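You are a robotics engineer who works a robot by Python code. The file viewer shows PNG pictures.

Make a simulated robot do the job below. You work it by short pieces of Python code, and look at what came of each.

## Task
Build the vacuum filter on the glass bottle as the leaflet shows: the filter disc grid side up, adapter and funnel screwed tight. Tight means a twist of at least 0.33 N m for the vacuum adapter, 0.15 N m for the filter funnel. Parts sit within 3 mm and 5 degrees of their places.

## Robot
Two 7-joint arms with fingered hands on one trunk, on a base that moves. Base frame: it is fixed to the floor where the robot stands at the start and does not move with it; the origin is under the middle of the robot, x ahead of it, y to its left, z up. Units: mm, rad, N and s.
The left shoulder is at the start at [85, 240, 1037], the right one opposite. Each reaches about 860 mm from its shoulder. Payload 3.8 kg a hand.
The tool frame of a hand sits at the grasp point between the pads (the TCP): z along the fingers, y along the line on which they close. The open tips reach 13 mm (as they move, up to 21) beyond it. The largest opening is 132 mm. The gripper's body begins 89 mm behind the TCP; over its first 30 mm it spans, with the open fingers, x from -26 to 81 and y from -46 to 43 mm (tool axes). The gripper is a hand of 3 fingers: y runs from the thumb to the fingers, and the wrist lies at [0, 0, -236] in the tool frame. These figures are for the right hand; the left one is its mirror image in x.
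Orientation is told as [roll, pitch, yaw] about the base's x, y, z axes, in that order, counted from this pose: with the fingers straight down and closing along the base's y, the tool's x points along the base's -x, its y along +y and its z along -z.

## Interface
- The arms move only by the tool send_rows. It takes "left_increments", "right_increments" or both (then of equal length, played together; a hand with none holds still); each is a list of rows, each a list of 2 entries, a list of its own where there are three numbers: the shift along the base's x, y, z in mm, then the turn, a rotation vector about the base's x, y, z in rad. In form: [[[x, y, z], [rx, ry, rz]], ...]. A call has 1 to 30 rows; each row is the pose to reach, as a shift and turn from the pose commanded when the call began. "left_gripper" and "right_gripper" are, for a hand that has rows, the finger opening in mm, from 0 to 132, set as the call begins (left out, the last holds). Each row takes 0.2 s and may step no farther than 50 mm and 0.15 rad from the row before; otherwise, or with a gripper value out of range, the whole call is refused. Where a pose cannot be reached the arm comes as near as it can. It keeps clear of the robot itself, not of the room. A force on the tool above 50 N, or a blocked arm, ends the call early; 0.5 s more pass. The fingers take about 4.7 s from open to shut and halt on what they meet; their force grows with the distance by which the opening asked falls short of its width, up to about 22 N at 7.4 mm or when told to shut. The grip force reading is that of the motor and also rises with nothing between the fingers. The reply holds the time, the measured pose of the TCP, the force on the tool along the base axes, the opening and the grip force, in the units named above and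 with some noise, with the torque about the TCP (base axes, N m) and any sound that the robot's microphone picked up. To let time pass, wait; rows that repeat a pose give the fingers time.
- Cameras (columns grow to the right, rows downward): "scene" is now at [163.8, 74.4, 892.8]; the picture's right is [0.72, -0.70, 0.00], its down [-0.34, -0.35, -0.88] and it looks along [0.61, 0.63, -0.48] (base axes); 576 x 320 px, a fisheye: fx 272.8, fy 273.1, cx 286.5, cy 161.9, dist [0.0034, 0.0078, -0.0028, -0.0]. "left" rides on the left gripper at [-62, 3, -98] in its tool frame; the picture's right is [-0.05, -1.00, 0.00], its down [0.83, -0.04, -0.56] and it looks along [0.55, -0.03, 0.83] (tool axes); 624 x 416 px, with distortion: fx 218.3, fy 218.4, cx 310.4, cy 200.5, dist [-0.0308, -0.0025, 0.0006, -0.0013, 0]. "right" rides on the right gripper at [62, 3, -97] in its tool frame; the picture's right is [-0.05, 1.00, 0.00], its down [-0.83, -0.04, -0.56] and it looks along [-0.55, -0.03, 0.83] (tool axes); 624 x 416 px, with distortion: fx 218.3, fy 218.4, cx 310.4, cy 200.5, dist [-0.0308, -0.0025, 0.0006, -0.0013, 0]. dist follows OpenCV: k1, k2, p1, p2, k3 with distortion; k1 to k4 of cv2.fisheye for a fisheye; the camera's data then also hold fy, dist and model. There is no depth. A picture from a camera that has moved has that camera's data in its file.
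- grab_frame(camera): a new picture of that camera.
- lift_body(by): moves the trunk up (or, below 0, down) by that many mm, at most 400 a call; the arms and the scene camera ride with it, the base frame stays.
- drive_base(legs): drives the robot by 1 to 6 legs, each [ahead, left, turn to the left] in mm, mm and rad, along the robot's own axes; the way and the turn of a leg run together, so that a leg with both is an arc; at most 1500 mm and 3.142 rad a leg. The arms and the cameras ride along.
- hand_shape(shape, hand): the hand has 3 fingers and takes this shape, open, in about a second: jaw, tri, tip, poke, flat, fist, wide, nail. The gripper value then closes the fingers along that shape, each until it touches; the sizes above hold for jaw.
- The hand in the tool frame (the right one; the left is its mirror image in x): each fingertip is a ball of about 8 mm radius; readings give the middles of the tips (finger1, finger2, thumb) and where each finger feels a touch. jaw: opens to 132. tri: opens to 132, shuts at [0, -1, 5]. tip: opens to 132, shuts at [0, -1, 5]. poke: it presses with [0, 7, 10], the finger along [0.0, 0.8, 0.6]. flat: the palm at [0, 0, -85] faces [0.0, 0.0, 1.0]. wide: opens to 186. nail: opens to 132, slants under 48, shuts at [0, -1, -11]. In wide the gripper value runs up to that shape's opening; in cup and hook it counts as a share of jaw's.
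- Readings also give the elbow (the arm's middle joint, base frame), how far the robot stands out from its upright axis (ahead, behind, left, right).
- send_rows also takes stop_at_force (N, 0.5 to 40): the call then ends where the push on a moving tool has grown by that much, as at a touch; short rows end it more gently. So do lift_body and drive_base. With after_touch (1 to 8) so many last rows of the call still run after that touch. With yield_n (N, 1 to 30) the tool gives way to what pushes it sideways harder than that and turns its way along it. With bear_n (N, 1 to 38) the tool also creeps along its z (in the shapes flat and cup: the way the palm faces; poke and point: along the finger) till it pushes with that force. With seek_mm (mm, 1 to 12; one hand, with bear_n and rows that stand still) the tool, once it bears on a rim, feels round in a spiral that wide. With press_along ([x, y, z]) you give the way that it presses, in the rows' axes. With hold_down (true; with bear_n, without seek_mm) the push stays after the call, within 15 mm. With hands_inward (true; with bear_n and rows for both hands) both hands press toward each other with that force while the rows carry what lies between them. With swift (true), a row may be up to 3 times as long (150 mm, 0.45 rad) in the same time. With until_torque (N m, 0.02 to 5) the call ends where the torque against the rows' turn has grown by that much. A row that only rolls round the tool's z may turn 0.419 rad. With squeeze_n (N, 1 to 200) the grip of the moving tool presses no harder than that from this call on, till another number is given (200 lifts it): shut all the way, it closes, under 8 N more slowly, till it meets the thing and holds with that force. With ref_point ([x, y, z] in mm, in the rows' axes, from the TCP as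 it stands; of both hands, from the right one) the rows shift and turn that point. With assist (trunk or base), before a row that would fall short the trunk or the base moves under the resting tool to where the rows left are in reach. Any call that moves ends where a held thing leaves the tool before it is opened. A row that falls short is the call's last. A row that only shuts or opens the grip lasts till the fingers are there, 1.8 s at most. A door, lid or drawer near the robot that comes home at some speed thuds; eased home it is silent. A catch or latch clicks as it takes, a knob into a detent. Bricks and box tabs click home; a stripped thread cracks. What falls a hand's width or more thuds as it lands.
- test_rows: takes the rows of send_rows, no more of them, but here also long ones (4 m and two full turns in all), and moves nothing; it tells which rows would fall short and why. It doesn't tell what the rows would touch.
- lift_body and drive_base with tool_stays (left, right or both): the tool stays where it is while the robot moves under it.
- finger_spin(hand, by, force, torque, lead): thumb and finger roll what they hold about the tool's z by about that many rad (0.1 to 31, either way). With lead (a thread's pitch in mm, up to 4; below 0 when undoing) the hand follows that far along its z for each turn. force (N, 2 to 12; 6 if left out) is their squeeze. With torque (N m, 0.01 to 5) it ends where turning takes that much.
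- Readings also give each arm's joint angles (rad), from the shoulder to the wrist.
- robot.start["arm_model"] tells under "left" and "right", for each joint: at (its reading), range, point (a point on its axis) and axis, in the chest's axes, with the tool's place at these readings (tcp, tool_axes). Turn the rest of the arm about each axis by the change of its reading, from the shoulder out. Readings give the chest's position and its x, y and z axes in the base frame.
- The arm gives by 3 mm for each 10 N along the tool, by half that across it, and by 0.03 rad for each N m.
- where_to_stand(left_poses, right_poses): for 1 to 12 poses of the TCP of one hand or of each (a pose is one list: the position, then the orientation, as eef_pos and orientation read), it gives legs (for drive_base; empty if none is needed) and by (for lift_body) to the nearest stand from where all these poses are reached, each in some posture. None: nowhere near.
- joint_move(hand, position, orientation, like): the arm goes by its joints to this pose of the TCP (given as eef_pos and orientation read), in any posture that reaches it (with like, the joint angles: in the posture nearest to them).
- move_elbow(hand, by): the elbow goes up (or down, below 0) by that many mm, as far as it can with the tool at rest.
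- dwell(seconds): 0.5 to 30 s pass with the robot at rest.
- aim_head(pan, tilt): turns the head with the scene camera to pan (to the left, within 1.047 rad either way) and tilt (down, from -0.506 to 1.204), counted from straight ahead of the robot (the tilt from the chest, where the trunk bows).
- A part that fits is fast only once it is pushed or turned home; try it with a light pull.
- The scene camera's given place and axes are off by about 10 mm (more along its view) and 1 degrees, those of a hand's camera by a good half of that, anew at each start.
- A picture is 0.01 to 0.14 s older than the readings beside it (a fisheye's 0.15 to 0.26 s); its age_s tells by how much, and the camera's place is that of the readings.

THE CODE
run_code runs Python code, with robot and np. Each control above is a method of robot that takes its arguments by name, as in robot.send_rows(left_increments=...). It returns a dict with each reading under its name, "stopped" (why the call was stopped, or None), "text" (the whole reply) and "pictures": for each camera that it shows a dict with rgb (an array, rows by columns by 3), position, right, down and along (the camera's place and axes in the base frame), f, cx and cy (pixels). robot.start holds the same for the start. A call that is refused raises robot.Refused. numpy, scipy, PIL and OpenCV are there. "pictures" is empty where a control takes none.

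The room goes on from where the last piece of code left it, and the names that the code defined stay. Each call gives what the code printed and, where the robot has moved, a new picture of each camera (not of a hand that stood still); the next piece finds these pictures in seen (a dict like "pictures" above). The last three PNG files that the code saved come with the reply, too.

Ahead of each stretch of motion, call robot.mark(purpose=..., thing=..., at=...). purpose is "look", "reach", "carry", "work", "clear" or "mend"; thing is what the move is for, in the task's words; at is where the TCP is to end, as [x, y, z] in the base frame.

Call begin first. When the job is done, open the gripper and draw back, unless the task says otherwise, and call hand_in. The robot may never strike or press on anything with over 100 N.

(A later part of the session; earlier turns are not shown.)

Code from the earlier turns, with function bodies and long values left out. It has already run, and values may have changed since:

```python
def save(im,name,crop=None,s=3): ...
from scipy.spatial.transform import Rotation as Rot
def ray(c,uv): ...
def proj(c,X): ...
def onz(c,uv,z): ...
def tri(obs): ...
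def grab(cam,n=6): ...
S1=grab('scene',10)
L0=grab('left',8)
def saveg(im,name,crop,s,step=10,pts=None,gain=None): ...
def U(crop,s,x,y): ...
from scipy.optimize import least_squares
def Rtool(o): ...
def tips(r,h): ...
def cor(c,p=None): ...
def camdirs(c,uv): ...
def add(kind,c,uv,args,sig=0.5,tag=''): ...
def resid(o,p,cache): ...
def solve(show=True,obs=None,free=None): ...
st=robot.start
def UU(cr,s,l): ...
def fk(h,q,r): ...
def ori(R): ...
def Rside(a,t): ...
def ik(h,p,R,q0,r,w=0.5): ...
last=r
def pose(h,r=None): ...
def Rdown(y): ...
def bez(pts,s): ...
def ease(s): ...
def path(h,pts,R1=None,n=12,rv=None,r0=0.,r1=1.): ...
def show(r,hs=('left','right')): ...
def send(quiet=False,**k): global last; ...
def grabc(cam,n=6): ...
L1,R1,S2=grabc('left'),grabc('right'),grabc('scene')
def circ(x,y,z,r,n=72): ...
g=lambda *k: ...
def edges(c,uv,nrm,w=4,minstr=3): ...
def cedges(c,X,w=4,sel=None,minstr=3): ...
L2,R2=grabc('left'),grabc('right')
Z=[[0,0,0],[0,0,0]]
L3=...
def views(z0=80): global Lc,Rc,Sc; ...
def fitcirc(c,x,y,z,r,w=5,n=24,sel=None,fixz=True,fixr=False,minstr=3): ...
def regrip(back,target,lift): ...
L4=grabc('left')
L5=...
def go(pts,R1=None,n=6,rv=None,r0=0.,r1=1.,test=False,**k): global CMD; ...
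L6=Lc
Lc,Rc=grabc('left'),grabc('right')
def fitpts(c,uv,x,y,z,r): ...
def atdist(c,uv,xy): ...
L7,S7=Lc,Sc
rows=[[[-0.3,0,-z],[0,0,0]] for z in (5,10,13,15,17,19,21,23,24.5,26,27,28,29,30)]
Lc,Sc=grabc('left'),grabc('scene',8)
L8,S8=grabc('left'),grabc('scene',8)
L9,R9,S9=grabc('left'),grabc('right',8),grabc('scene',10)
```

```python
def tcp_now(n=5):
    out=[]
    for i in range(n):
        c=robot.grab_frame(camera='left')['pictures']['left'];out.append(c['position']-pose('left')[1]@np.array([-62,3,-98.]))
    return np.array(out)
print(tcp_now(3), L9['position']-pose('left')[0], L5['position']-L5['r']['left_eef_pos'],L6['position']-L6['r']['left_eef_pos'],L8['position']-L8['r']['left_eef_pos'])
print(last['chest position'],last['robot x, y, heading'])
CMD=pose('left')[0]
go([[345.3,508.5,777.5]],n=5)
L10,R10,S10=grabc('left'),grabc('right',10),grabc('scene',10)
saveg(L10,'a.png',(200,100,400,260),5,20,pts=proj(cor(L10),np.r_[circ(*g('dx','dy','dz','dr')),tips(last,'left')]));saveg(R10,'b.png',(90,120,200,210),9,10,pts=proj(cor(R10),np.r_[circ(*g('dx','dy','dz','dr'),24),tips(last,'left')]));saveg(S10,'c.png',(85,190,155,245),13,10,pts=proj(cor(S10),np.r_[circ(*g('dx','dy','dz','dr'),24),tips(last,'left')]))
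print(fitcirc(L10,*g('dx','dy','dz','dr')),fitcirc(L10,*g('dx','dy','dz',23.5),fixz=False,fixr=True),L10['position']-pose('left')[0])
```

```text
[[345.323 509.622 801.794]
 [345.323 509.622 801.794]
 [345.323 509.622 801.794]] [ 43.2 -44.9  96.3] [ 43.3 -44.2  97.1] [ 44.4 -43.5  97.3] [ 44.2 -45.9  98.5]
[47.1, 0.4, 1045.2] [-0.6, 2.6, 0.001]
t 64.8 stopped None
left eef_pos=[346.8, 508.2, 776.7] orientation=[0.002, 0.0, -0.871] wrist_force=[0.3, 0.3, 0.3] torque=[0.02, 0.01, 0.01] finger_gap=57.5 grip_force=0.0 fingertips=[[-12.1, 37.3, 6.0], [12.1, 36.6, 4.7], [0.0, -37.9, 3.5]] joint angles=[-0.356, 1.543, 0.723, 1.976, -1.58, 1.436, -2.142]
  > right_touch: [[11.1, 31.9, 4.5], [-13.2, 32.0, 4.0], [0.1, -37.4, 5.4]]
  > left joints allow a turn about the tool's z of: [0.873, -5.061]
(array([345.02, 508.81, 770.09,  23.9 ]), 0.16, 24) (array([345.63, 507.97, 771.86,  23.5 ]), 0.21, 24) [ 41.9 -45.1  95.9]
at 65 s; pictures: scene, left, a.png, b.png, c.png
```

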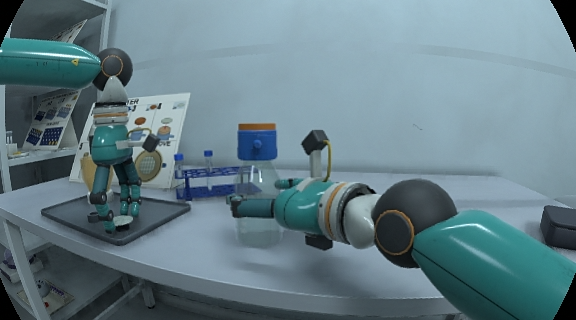

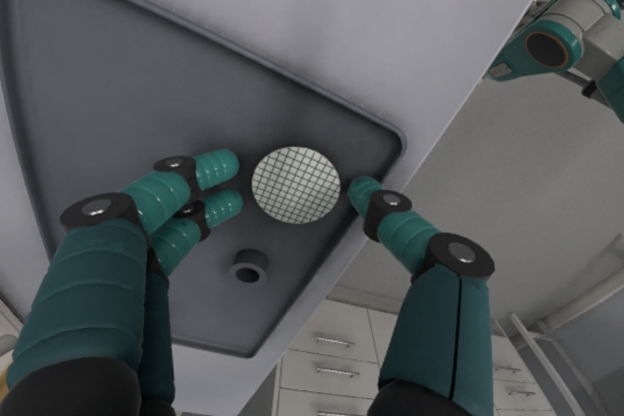

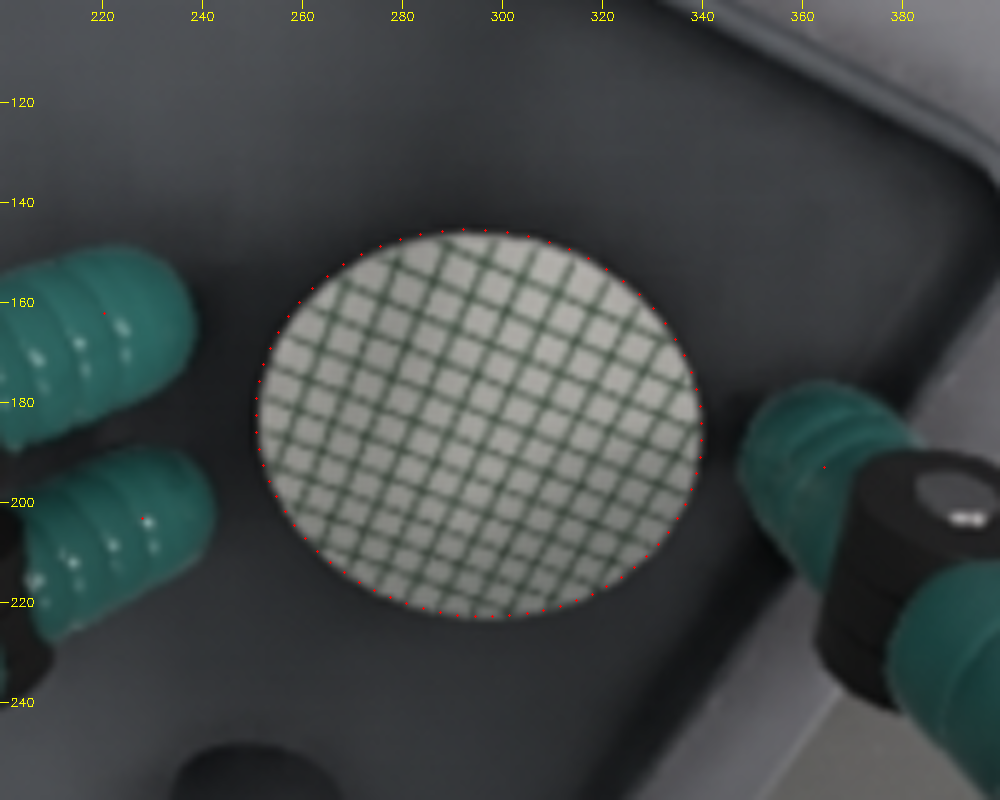

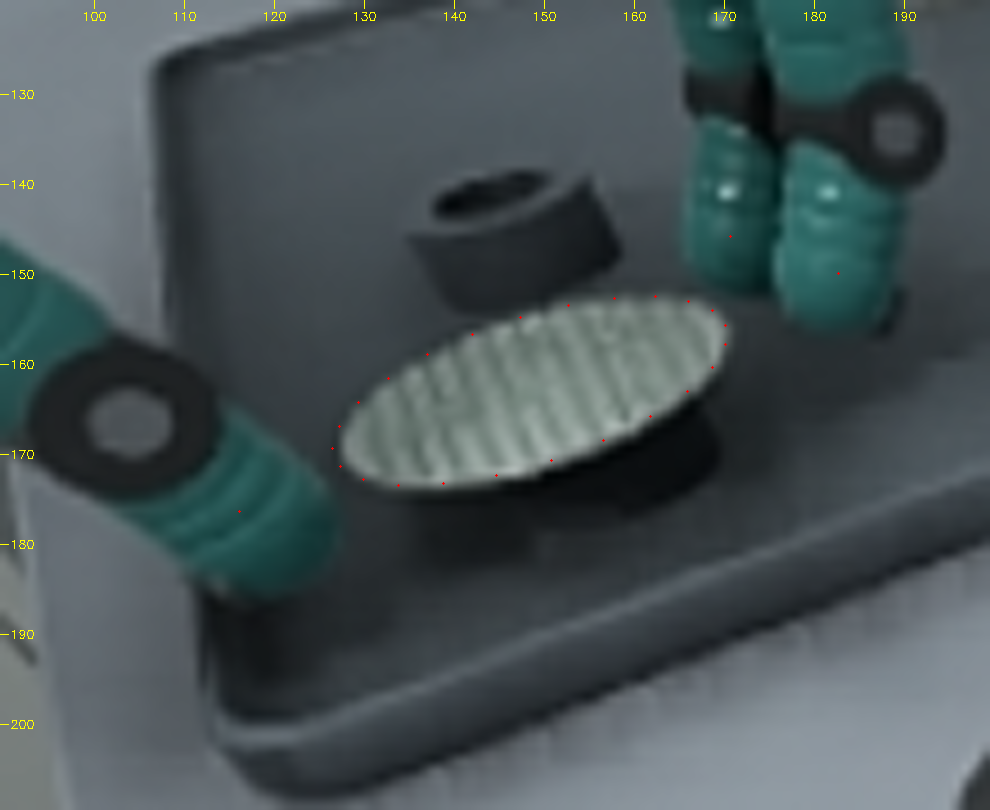

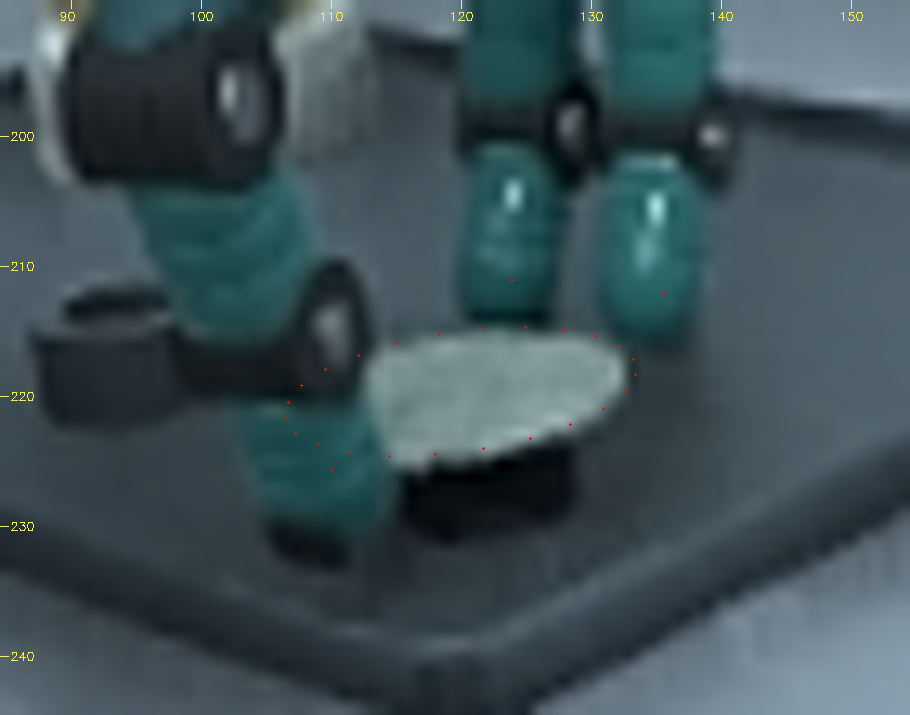

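```python
L0['r']=st
Ls=[L0,L1,L2,L3,L4,L5,L6,L7,L8,L9,L10]
def cA(c): return np.array([c['right'],c['down'],c['along']]).T
offs=np.array([cA(c).T@(np.array(c['r']['left_eef_pos'])-c['position']) for c in Ls]);print(offs)
rots=Rot.from_matrix([cA(c).T@Rtool(c['r']['left_orientation']) for c in Ls]);Rct=rots.mean();print((Rct.inv()*rots).as_rotvec())
off=offs.mean(0)
def tcpc(c): return c['position']+cA(c)@off, cA(c)@Rct.as_matrix()
for c in Ls: print(tcpc(c)[0].round(1),c['r']['left_eef_pos'])
p,R=tcpc(L10);tp=p+np.array(last['left_fingertips'])@R.T;print(tp)
for c,cr,s,pp in((R10,(90,120),9,[(834,272),(735,238),(262,520)]),(S10,(85,190),13,[(650,295),(510,283),(322,475)])):
    print([atdist(cor(c),U(cr,s,*q),t[:2])-t for q,t in zip(pp,tp)])
print(atdist(cor(R10),U((90,120),9,535,392),(345.3,508.4)),atdist(cor(S1),U((30,130),5,451,452),(345.3,508.4)))
```

```text
[[  0.783  -0.242 116.591]
 [ -0.588  -0.567 115.535]
 [ -1.591  -1.571 115.887]
 [ -1.585  -2.325 114.246]
 [  1.472  -0.785 114.64 ]
 [  1.516  -2.573 115.105]
 [  2.961  -2.371 115.394]
 [  0.975  -2.109 114.603]
 [  1.053  -1.664 117.289]
 [  0.825  -1.664 114.689]
 [ -0.043  -2.15  113.934]]
[[-0.003  0.002 -0.002]
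 [ 0.001 -0.002  0.001]
 [ 0.001 -0.001 -0.   ]
 [ 0.001  0.001 -0.001]
 [ 0.003 -0.001 -0.001]
 [-0.001  0.     0.001]
 [-0.001  0.    -0.   ]
 [-0.001 -0.001  0.   ]
 [ 0.001  0.001  0.002]
 [-0.001  0.     0.002]
 [ 0.    -0.001  0.   ]]
[ 357.2  474.7 1004.9] [355.3, 474.3, 1004.6]
[424.7 589.1 845.7] [423.4, 588.3, 846.1]
[425.6 589.9 783.4] [423.4, 589.9, 782.9]
[481.5 319.  932.7] [481.7, 316.6, 933.2]
[484.7 319.3 899.5] [484.4, 318.3, 900.5]
[320.9 593.2 815.5] [320.8, 591.9, 815.1]
[321.3 594.6 778. ] [319.9, 592.6, 777.5]
[484.8 322.2 941.2] [485.0, 321.3, 941.5]
[486.1 321.4 919.7] [485.0, 321.9, 918.0]
[344.2 509.4 803. ] [344.2, 508.9, 803.5]
[345.6 508.7 775.9] [346.8, 508.2, 776.7]
[[381.919 523.458 769.968]
 [365.792 541.517 771.281]
 [316.604 484.264 772.306]]
[array([0.581, 0.142, 0.832]), array([1.408, 0.383, 0.019]), array([ 1.996,  1.036, -1.706])]
[array([-0.619,  0.242,  0.732]), array([ 1.008, -0.317,  0.319]), array([-0.004,  0.036,  0.394])]
[345.  508.3 769.2] [344.9 508.5 769.9]
at 65 s; pictures: none, as the robot has not moved
```

```python
send(left_increments=[[[0,0,-0.7],[0,0,0]]]*4,left_gripper=0,squeeze_n=3.5)
L11,R11=grabc('left'),grabc('right',8)
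saveg(L11,'a.png',(200,100,400,260),5,20,pts=proj(cor(L11),np.r_[circ(*g('dx','dy','dz','dr'))]));saveg(R11,'b.png',(90,120,200,210),9,10,pts=proj(cor(R11),np.r_[circ(*g('dx','dy','dz','dr'),24)]));print(tcpc(L11)[0])
```

```text
t 66.7 stopped stopped in row 4 (left hand): the held thing left the tool; the commanded pose is now the measured one
left eef_pos=[345.5, 508.0, 775.1] orientation=[0.002, 0.0, -0.871] wrist_force=[0.6, -0.4, 0.4] torque=[0.02, 0.0, -0.01] finger_gap=20.7 grip_force=0.1 fingertips=[[-12.1, 19.8, 6.2], [12.1, 20.0, 4.9], [-0.3, -19.3, 3.5]] joint angles=[-0.356, 1.539, 0.721, 1.974, -1.581, 1.433, -2.143]
  > left_mean force: [-0.07, -0.12, 0.01]
  > left_touch: [[-6.9, 13.0, 5.8], -, [-0.8, -10.2, 5.8]]
  > right_mean force: [-0.08, -0.04, 0.1]
  > right_touch: [[11.3, 32.0, 3.7], [-12.0, 32.0, 4.3], [-0.1, -37.2, 5.5]]
  > left joints allow a turn about the tool's z of: [0.873, -5.061]
  > stopped in row 4 (left hand): the held thing left the tool; the commanded pose is now the measured one
[346.066 510.103 775.932]
at 67 s; pictures: scene, left, a.png, b.png
```

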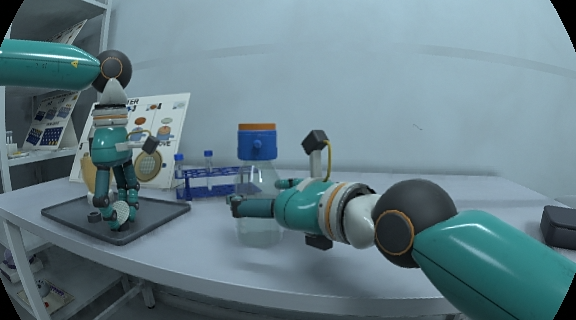

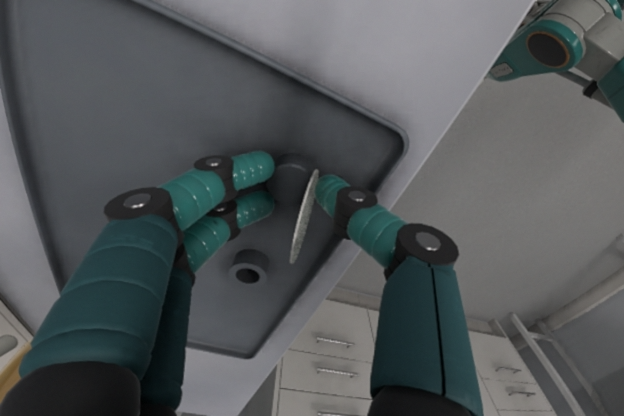

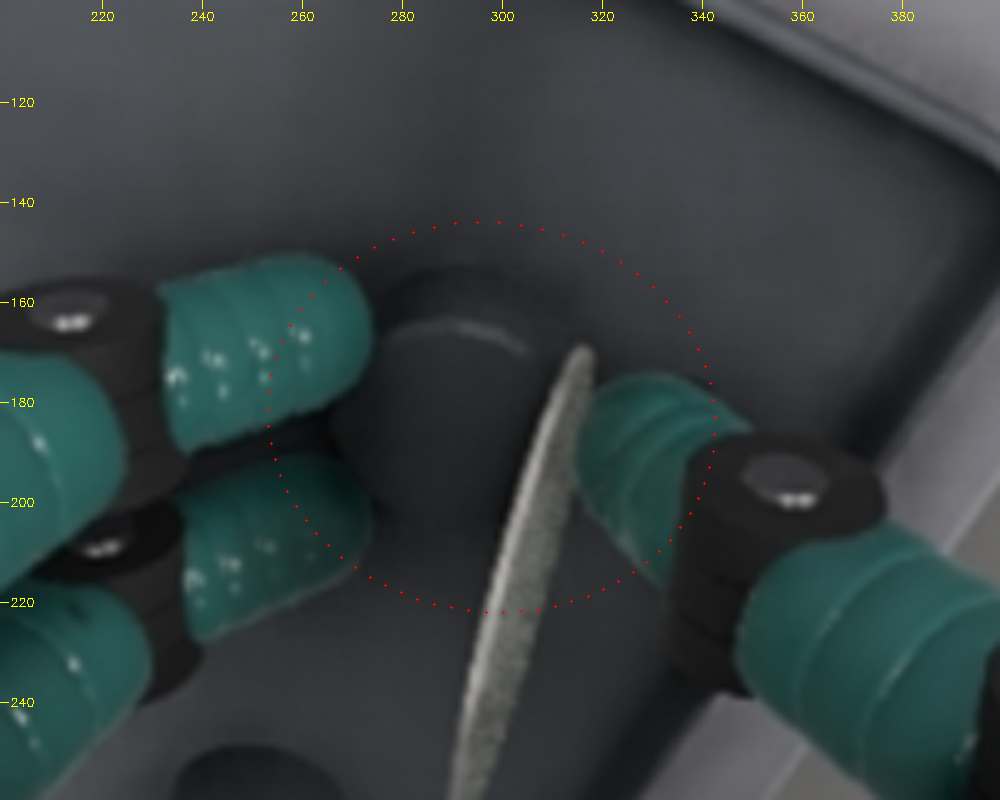

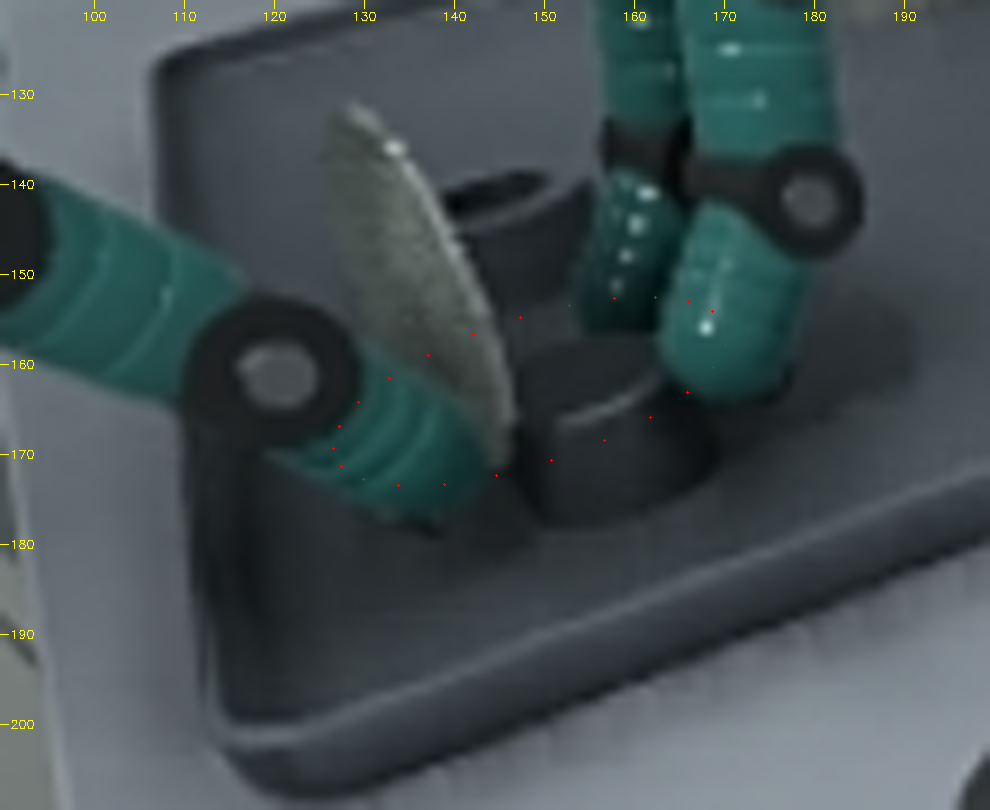

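```python
S11=grabc('scene',12);L11=grabc('left',10);R11=grabc('right',12)
saveg(L11,'a.png',(240,140,360,280),7,10,gain=True);saveg(R11,'b.png',(110,120,185,190),13,10,gain=True);saveg(S11,'c.png',(90,190,150,245),16,10,gain=True)
```

```text
at 67 s; pictures: a.png, b.png, c.png
```

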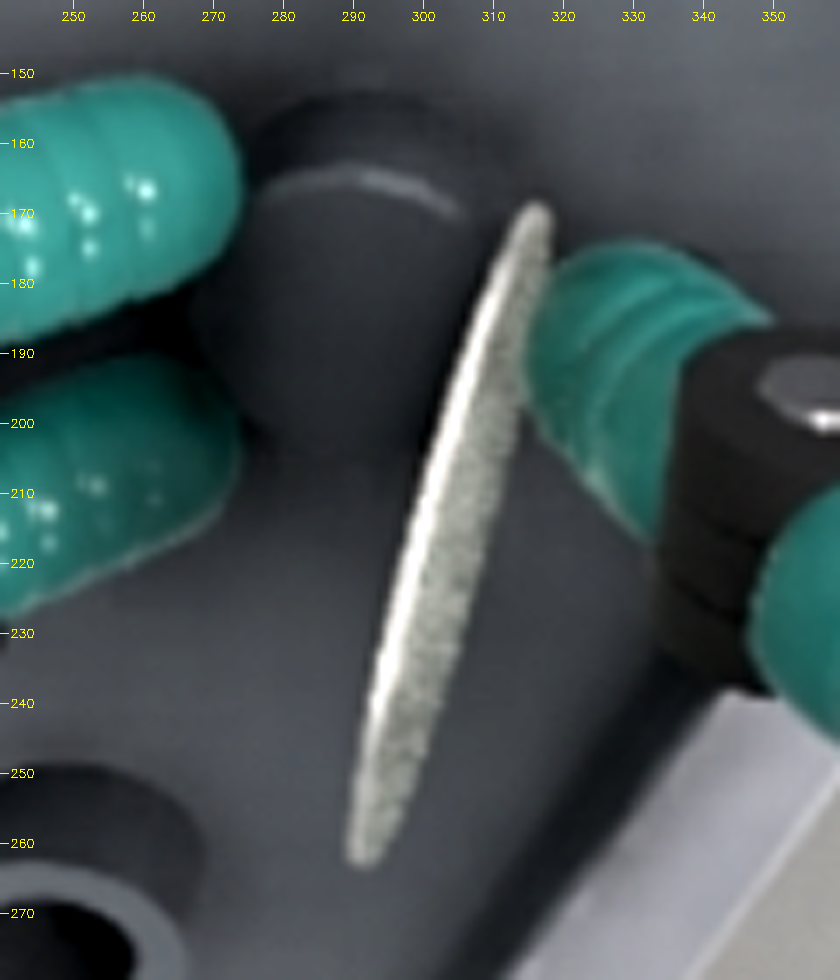

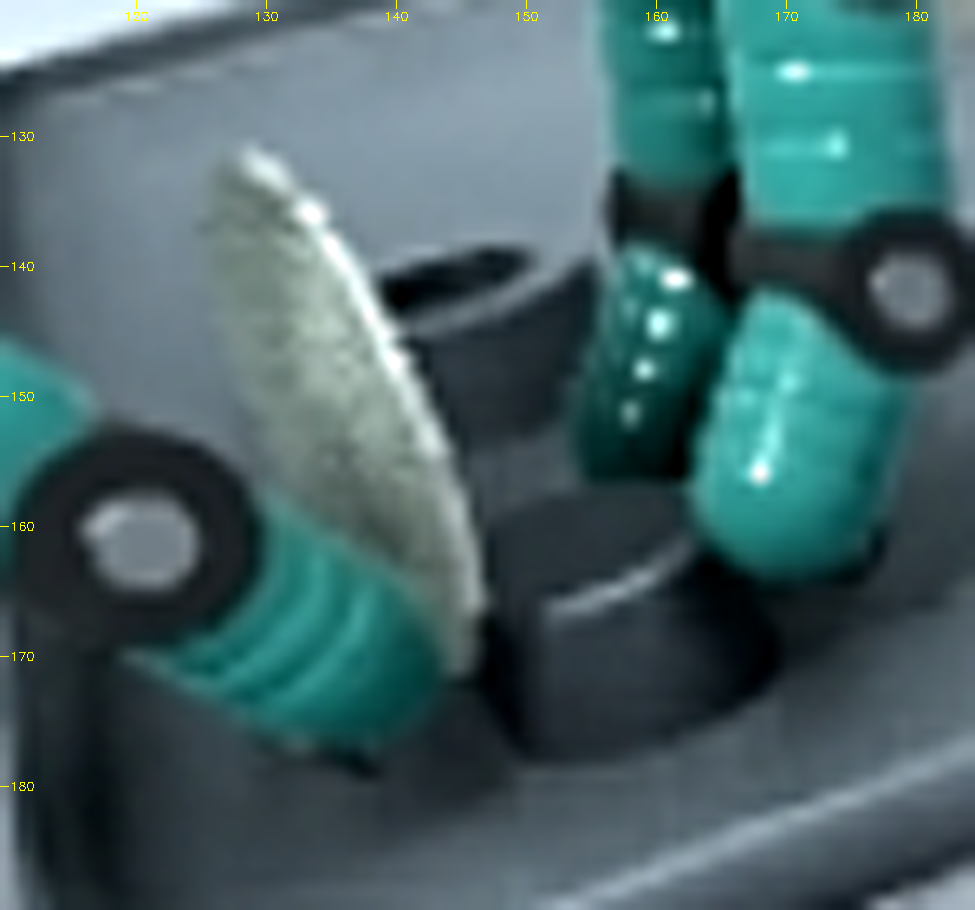

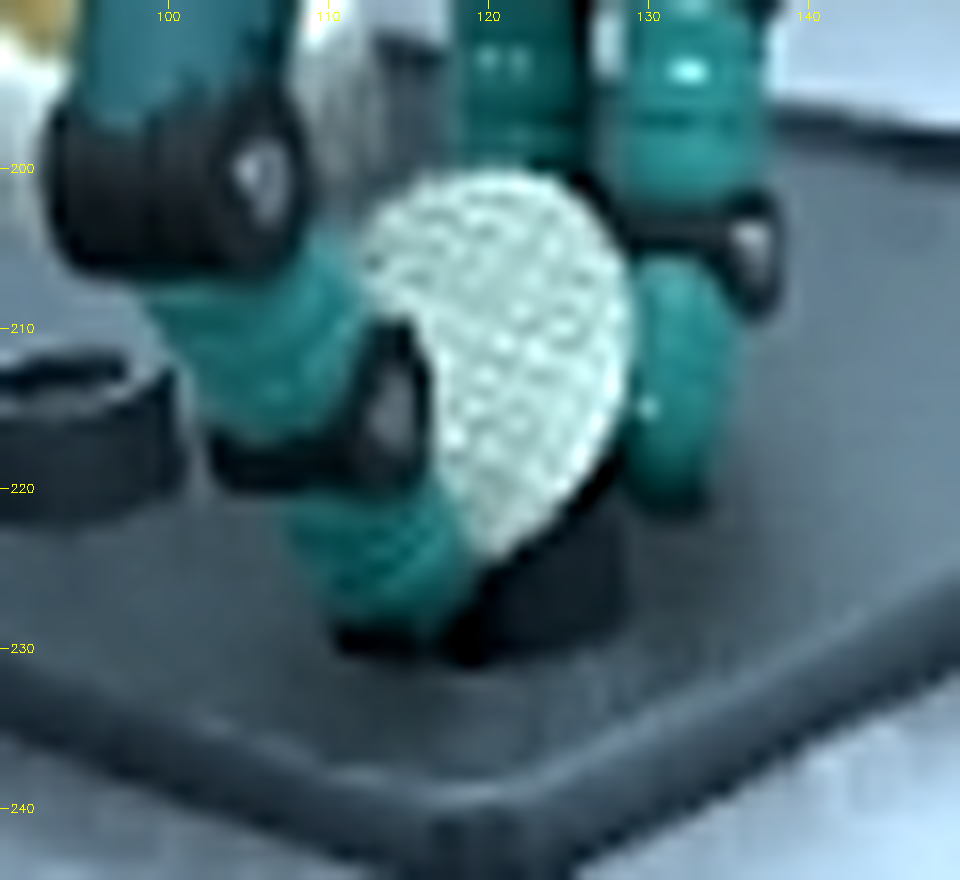

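```python
from scipy.spatial import ConvexHull
def disc_pts(C,n,r,th,N=48):
    n=np.array(n)/np.linalg.norm(n);u=np.cross(n,[.3,.5,.1]);u/=np.linalg.norm(u);v=np.cross(n,u);a=np.linspace(0,2*np.pi,N,endpoint=False)
    P=np.array(C)+r*(np.cos(a)[:,None]*u+np.sin(a)[:,None]*v);return np.r_[P+n*th/2,P-n*th/2]
def hulld(c,X,uv):
    h=ConvexHull(proj(c,X));return (np.array(uv)@h.equations[:,:2].T+h.equations[:,2]).max(1)
ob=[(cor(L11),UU((240,140),7,[(537,201),(505,240),(465,320),(425,440),(390,570),(362,710),(347,840),(364,867),(400,835),(440,730),(480,590),(512,460),(552,235)])),
    (cor(R11),UU((110,120),13,[(245,145),(300,182),(370,272),(430,390),(472,515),(487,610),(465,680),(203,205),(212,300),(243,420)])),
    (cor(S11),UU((90,190),16,[(500,168),(580,200),(630,290),(628,390),(585,480),(510,550),(420,188),(370,235)]))]
p,R=tcpc(L11)
def F(x): return np.concatenate([hulld(c,disc_pts(p+R@x[:3],R@np.array([x[3],-1,x[4]]),x[5],x[6]),uv) for c,uv in ob])
s=least_squares(F,[3,-6,-8,.2,-.2,23.5,1.5]);print('disc tool',s.x,s.fun.round(1),p+R@s.x[:3])
ob2=[(cor(L11),UU((240,140),7,[(370,90),(280,118),(450,112),(190,310),(215,400),(280,452),(350,462)])),
    (cor(R11),UU((110,120),13,[(778,655),(720,725),(600,765),(525,742),(487,550),(530,505),(610,483),(740,585)])),
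    (cor(S11),UU((90,190),16,[(628,590),(570,640),(490,660),(625,530)])),
    (cor(S10),UU((85,190),13,[(403,500),(450,542),(530,528),(576,490)])),
    (cor(R10),UU((90,120),9,[(722,450),(670,505),(590,530),(527,500)]))]
def F2(x): return np.r_[np.concatenate([hulld(c,np.r_[circ(x[0],x[1],x[2],x[4]),circ(x[0],x[1],x[3],x[4])],uv) for c,uv in ob2]),
   hulld(cor(L11),circ(x[0],x[1],x[2]-.3,x[4]-.3),UU((240,140),7,[(280,183),(360,171),(440,198)])),hulld(cor(R11),circ(x[0],x[1],x[2]-.3,x[4]-.3),UU((110,120),13,[(560,605),(640,585),(685,548)]))]
s2=least_squares(F2,[347,510,769,754,12]);print('stand',s2.x,s2.fun.round(1),R.T@(s2.x[:3]-p))
```

```text
disc tool [ 5.42  -6.649 -8.619  0.089 -0.243 24.844 -0.25 ] [-2.4 -0.9  0.2  0.4  0.4  0.2  0.9  1.4  1.4  0.5 -0.4 -0.8 -0.9 -0.1
 -0.1  0.2  0.3  0.3  0.2 -0.7 -0.3 -0.2  0.2  0.2  2.8  3.5  2.6  0.8
 -0.9 -3.7 -7. ] [337.453 509.956 784.514]
stand [348.353 511.904 768.25  752.725  13.069] [ 0.5 -0.3  0.8 -0.5  0.8  1.2  0.1 -0.6  0.4  0.3 -1.3 -1.9 -0.1 -0.
 -1.1 -0.7 -0.7 -0.2 -0.3 -0.4  0.3 -0.1 -0.8 -0.3  0.3  0.3 -0.9  0.3
  0.4  0.2 -0.6  0.2 -0.3] [-0.083  2.878  7.693]
at 67 s; pictures: none, as the robot has not moved
```

```python
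def Fa(x): return np.concatenate([hulld(c,disc_pts(p+R@x[:3],R@np.array([x[3],-1,x[4]]),23.5,1.5),uv) for c,uv in ob[:2]])
s=least_squares(Fa,[3,-6,-8,.2,-.2]);print(s.x,s.fun.round(1));x=s.x
D=disc_pts(p+R@x[:3],R@np.array([x[3],-1,x[4]]),23.5,1.5)
saveg(L11,'a.png',(240,140,360,280),7,10,pts=proj(cor(L11),D));saveg(R11,'b.png',(110,120,185,190),13,10,pts=proj(cor(R11),D));saveg(S11,'c.png',(90,190,150,245),16,10,pts=proj(cor(S11),D))
print(S11['age_s'],robot.grab_frame(camera='scene')['text'])
```

```text
[ 6.06  -6.151 -9.842  0.098 -0.218] [ 0.6 -0.9 -0.   0.1  0.1 -0.2  0.   1.2  0.5  0.3 -0.  -0.2 -0.1 -0.2
 -0.   0.3  0.4  0.3  0.5  1.4 -1.  -0.5  0.3]
0.206 taken
at 67 s; pictures: a.png, b.png, c.png
```

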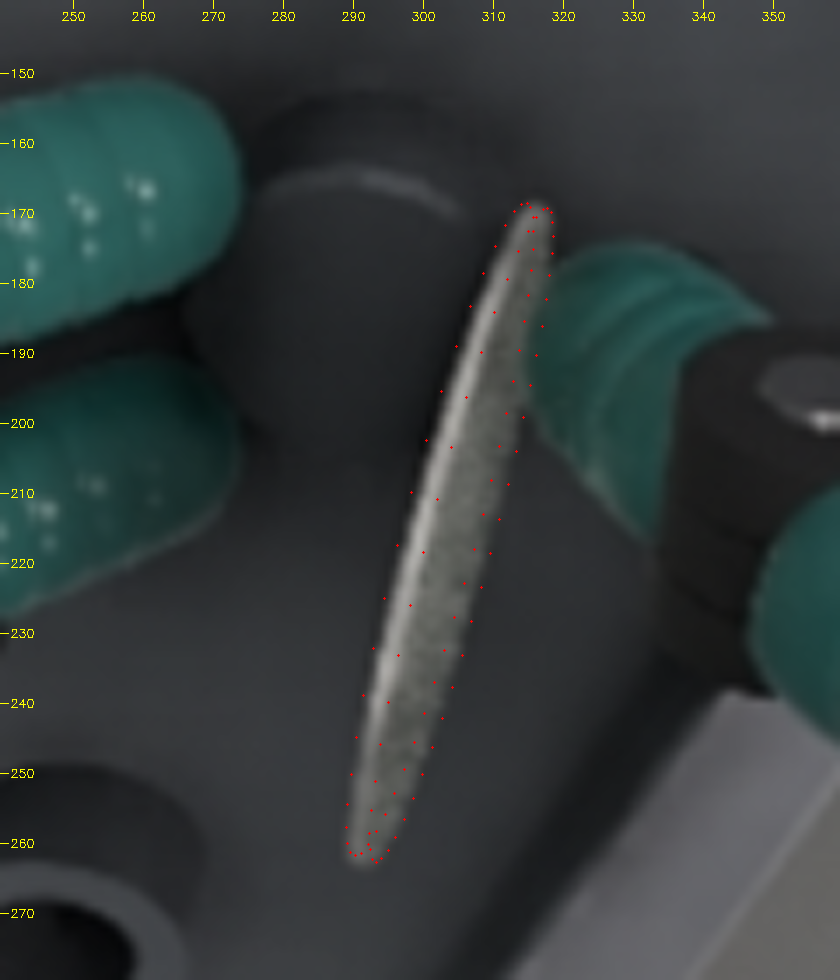

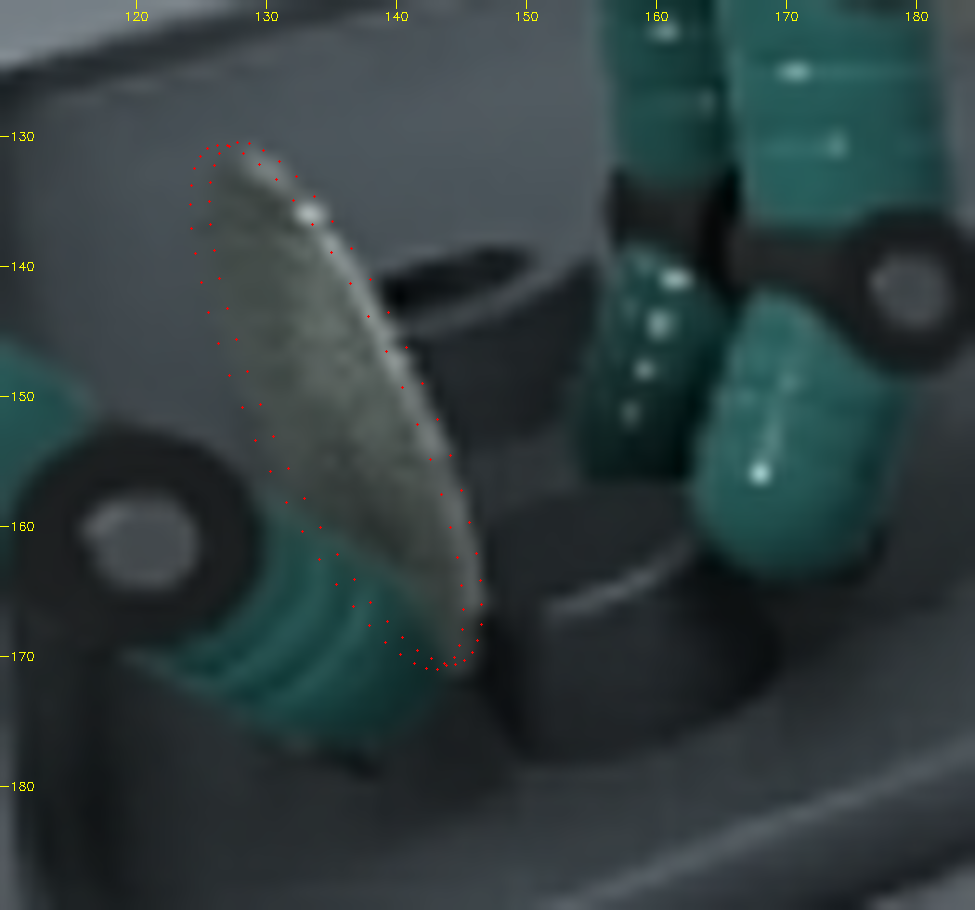

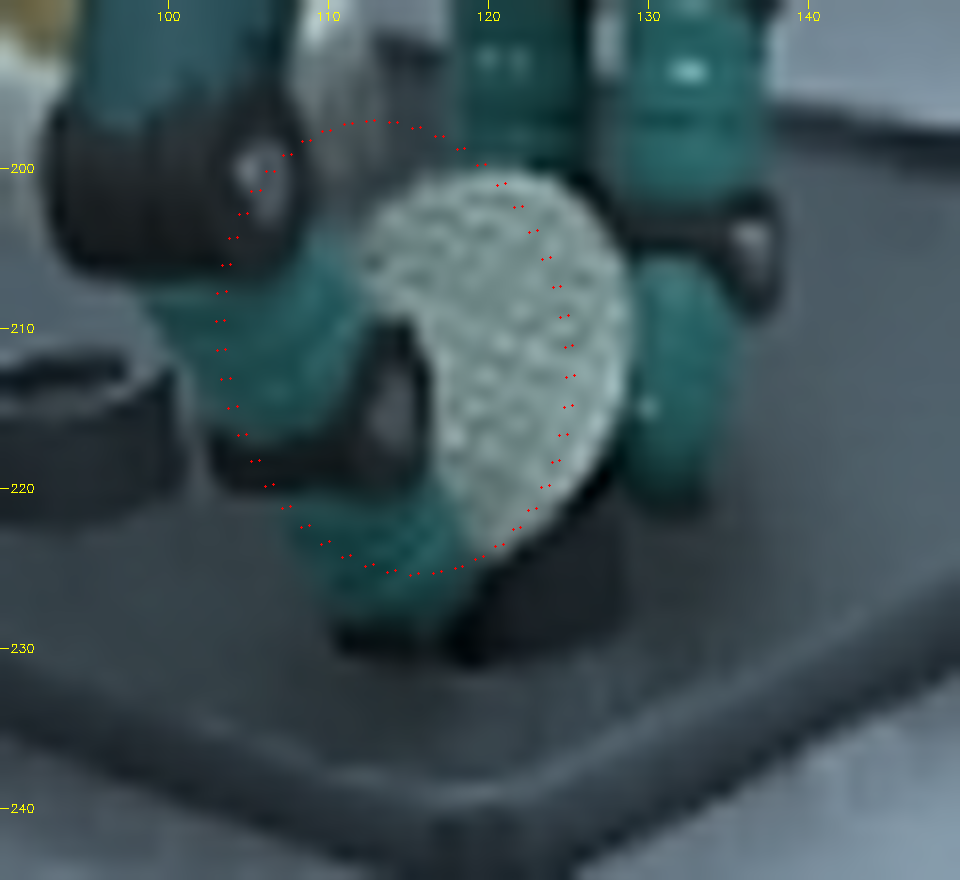

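```python
robot.mark(purpose='mend',thing='filter disc',at=[346,509,775])
p0m,R0m=tcpc(L11);ax=R0m[:,0].copy();ay=R0m[:,1].copy()
rows=[[((ay*0.6+[0,0,-1.0])*i/4).tolist(),(ax*0.16*i/4).tolist()] for i in range(1,5)]
send(left_increments=rows,ref_point=[0,0,-4.7])
def dviews():
    global Lc,Rc,Sc
    Lc,Rc,Sc=grabc('left',5),grabc('right',8),grabc('scene',8)
    saveg(Lc,'a.png',(200,120,380,280),5,10,gain=True);saveg(Rc,'b.png',(100,115,200,200),10,10,gain=True);saveg(Sc,'c.png',(90,190,160,245),12,10,gain=True)
    p,R=tcpc(Lc);print('tcp',p,'tips',p+np.array(last['left_fingertips'])@R.T)
dviews()
```

```text
t 68.0 stopped None
left eef_pos=[346.7, 509.1, 775.6] orientation=[-0.156, 0.002, -0.87] wrist_force=[0.2, 0.5, 2.9] torque=[0.02, 0.04, 0.0] finger_gap=19.2 grip_force=3.7 fingertips=[[-12.2, 16.3, 4.8], [12.0, 17.1, 5.1], [-0.1, -17.3, 4.7]] joint angles=[-0.298, 1.644, 0.611, 1.81, -1.389, 1.461, -2.253]
  > left_touch: [[-8.9, 12.0, 6.8], [8.1, 12.3, 5.7], [-0.7, -10.7, 7.7]]
  > right_touch: [[10.1, 32.1, 4.0], [-11.7, 31.9, 3.3], [0.0, -37.4, 4.5]]
  > left joints allow a turn about the tool's z of: [0.698, -5.236]
tcp [347.052 510.339 774.998] tips [[366.668 510.887 767.754]
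 [351.652 529.879 767.29 ]
 [333.488 498.784 773.033]]
at 68 s; pictures: scene, left, a.png, b.png, c.png
```

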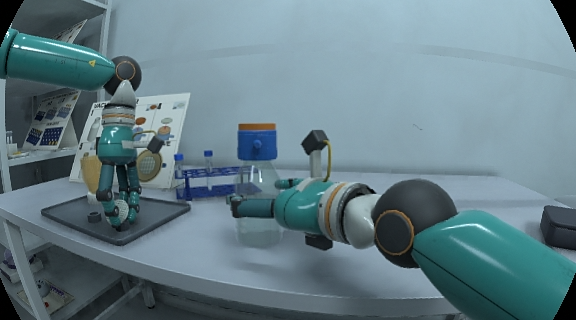

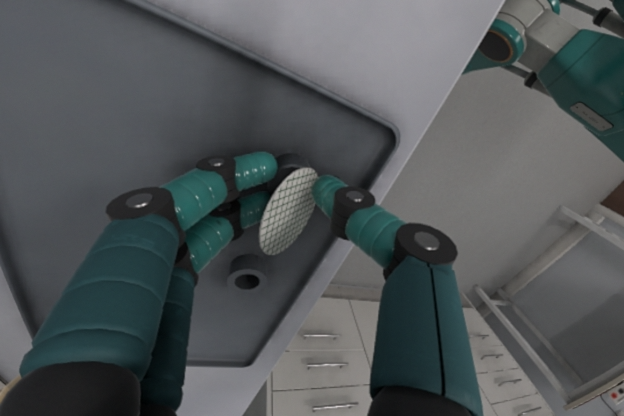

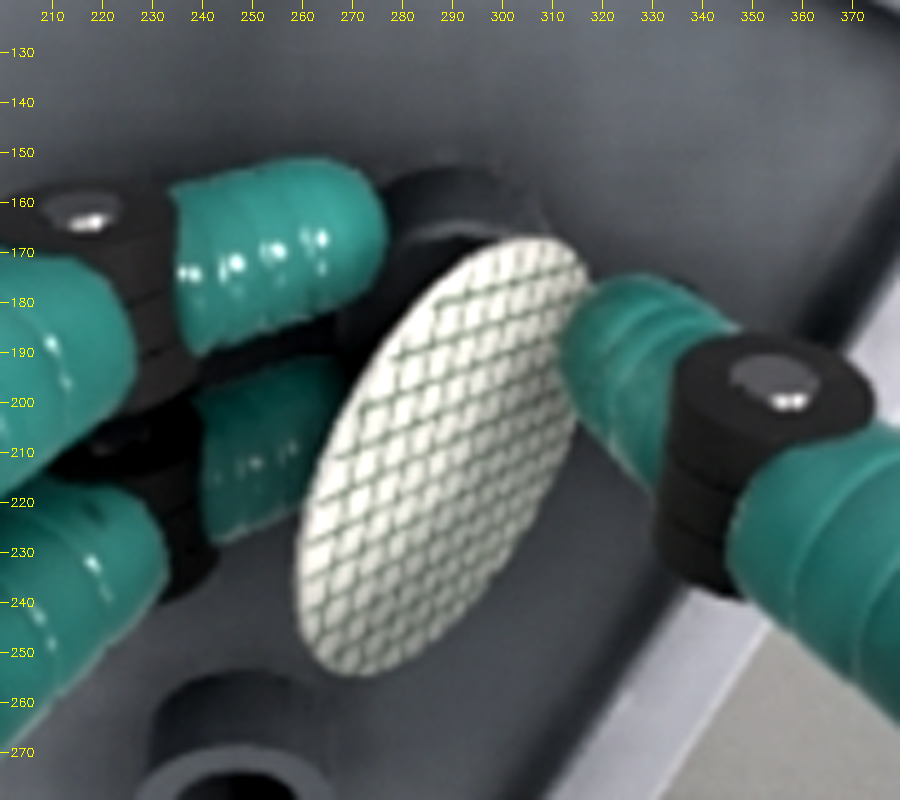

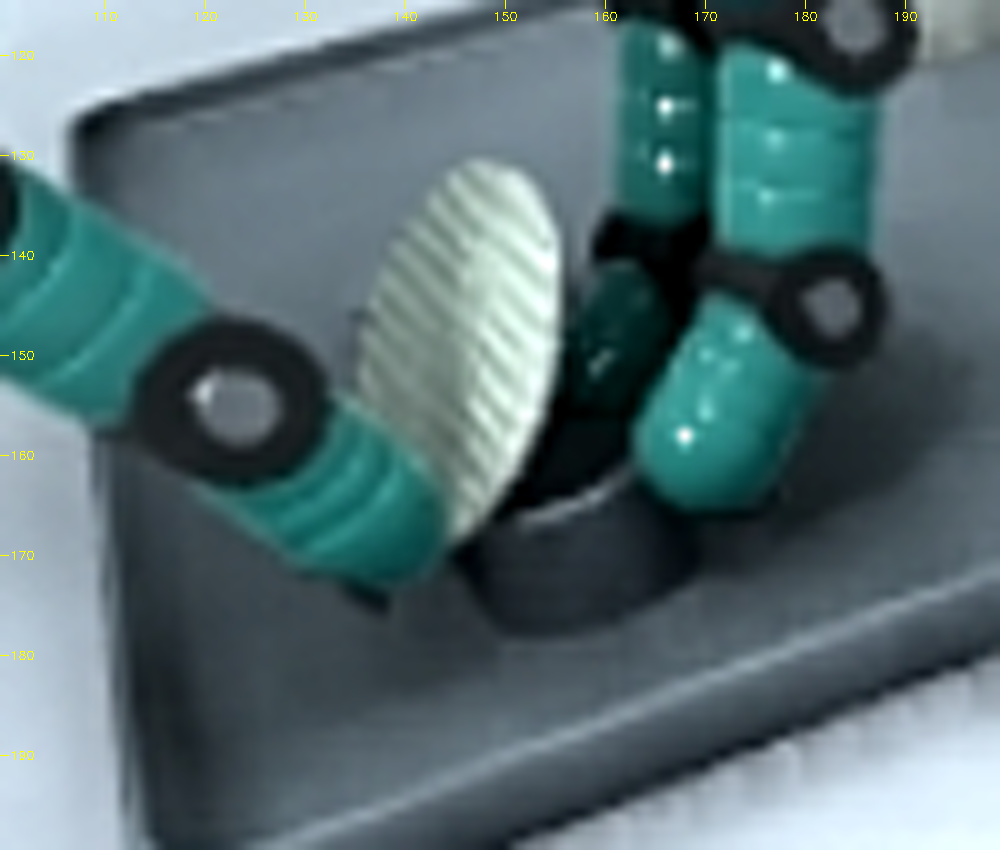

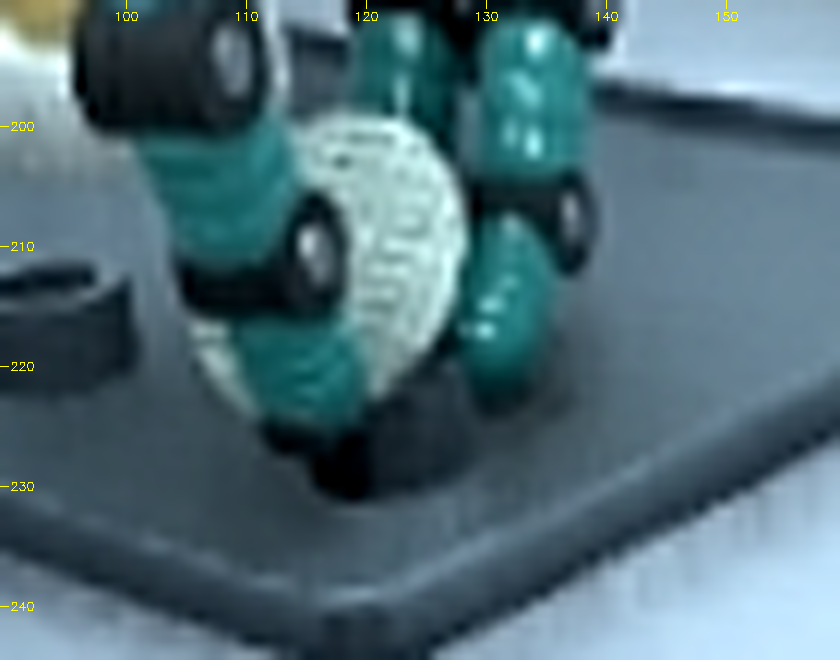

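```python
def fitdisc(obs,C0,n0):
    def F(x): return np.concatenate([hulld(c,disc_pts(x[:3],[x[3],x[4],1],23.5,1.3),uv)*w for c,uv,w in obs])
    s=least_squares(F,[*C0,n0[0]/n0[2],n0[1]/n0[2]],loss='soft_l1');n=np.array([s.x[3],s.x[4],1]);n/=np.linalg.norm(n)
    ST=np.array([348.35,511.9,768.3])
    print('C',s.x[:3],'rel stand (x,y,up)',np.array([ax,ay,[0,0,1]])@(s.x[:3]-ST),'n',np.array([ax,ay,[0,0,1]])@n,'slope',np.degrees(np.arccos(n[2])).round(1),s.fun.round(1));return s.x[:3],n
C,n=fitdisc([(cor(Lc),UU((200,120),5,[(530,236),(460,263),(390,335),(325,445),(297,550),(310,640),(360,676),(430,648),(510,555),(565,450),(585,270)]),1),
 (cor(Rc),UU((100,115),10,[(478,158),(535,190),(561,270),(550,390),(515,475),(470,530),(357,350),(375,265),(420,192)]),1)],[345,515,783],-ay*.78+[0,0,.62])
```

```text
C [344.821 515.446 783.236] rel stand (x,y,up) [ 4.959 -0.355 14.936] n [ 0.069 -0.749  0.656] slope 49.0 [-0.2 -0.2 -0.2  0.2 -0.  -0.6  0.3  0.4 -0.1 -0.1  0.3  0.2  0.3  0.5
  0.4  0.1 -0.2 -0.7 -0.1 -0.1]
at 68 s; pictures: none, as the robot has not moved
```

```python
rows=[[((ay*0.4+[0,0,-1.6])*i/3).tolist(),(ax*0.12*i/3).tolist()] for i in range(1,4)]
send(left_increments=rows,ref_point=(pose('left')[1][:,2]*4.8).tolist())
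dviews()
```

```text
t 69.0 stopped None
left eef_pos=[347.4, 510.4, 773.5] orientation=[-0.274, -0.005, -0.868] wrist_force=[0.5, 0.2, 4.2] torque=[0.01, 0.01, 0.0] finger_gap=19.5 grip_force=4.2 fingertips=[[-12.2, 16.3, 4.8], [12.2, 17.4, 3.6], [0.6, -17.6, 4.6]] joint angles=[-0.244, 1.751, 0.464, 1.679, -1.216, 1.452, -2.361]
  > left_touch: [[-7.8, 12.5, 5.6], [7.5, 11.5, 5.9], [-0.8, -10.9, 6.9]]
  > right_touch: [[11.6, 32.2, 4.4], [-12.1, 31.8, 3.8], [-0.5, -37.2, 3.9]]
  > left joints allow a turn about the tool's z of: [0.698, -5.411]
tcp [347.979 512.757 774.892] tips [[366.887 512.634 765.945]
 [352.244 532.208 766.645]
 [333.666 501.518 775.216]]
at 69 s; pictures: scene, left, a.png, b.png, c.png
```

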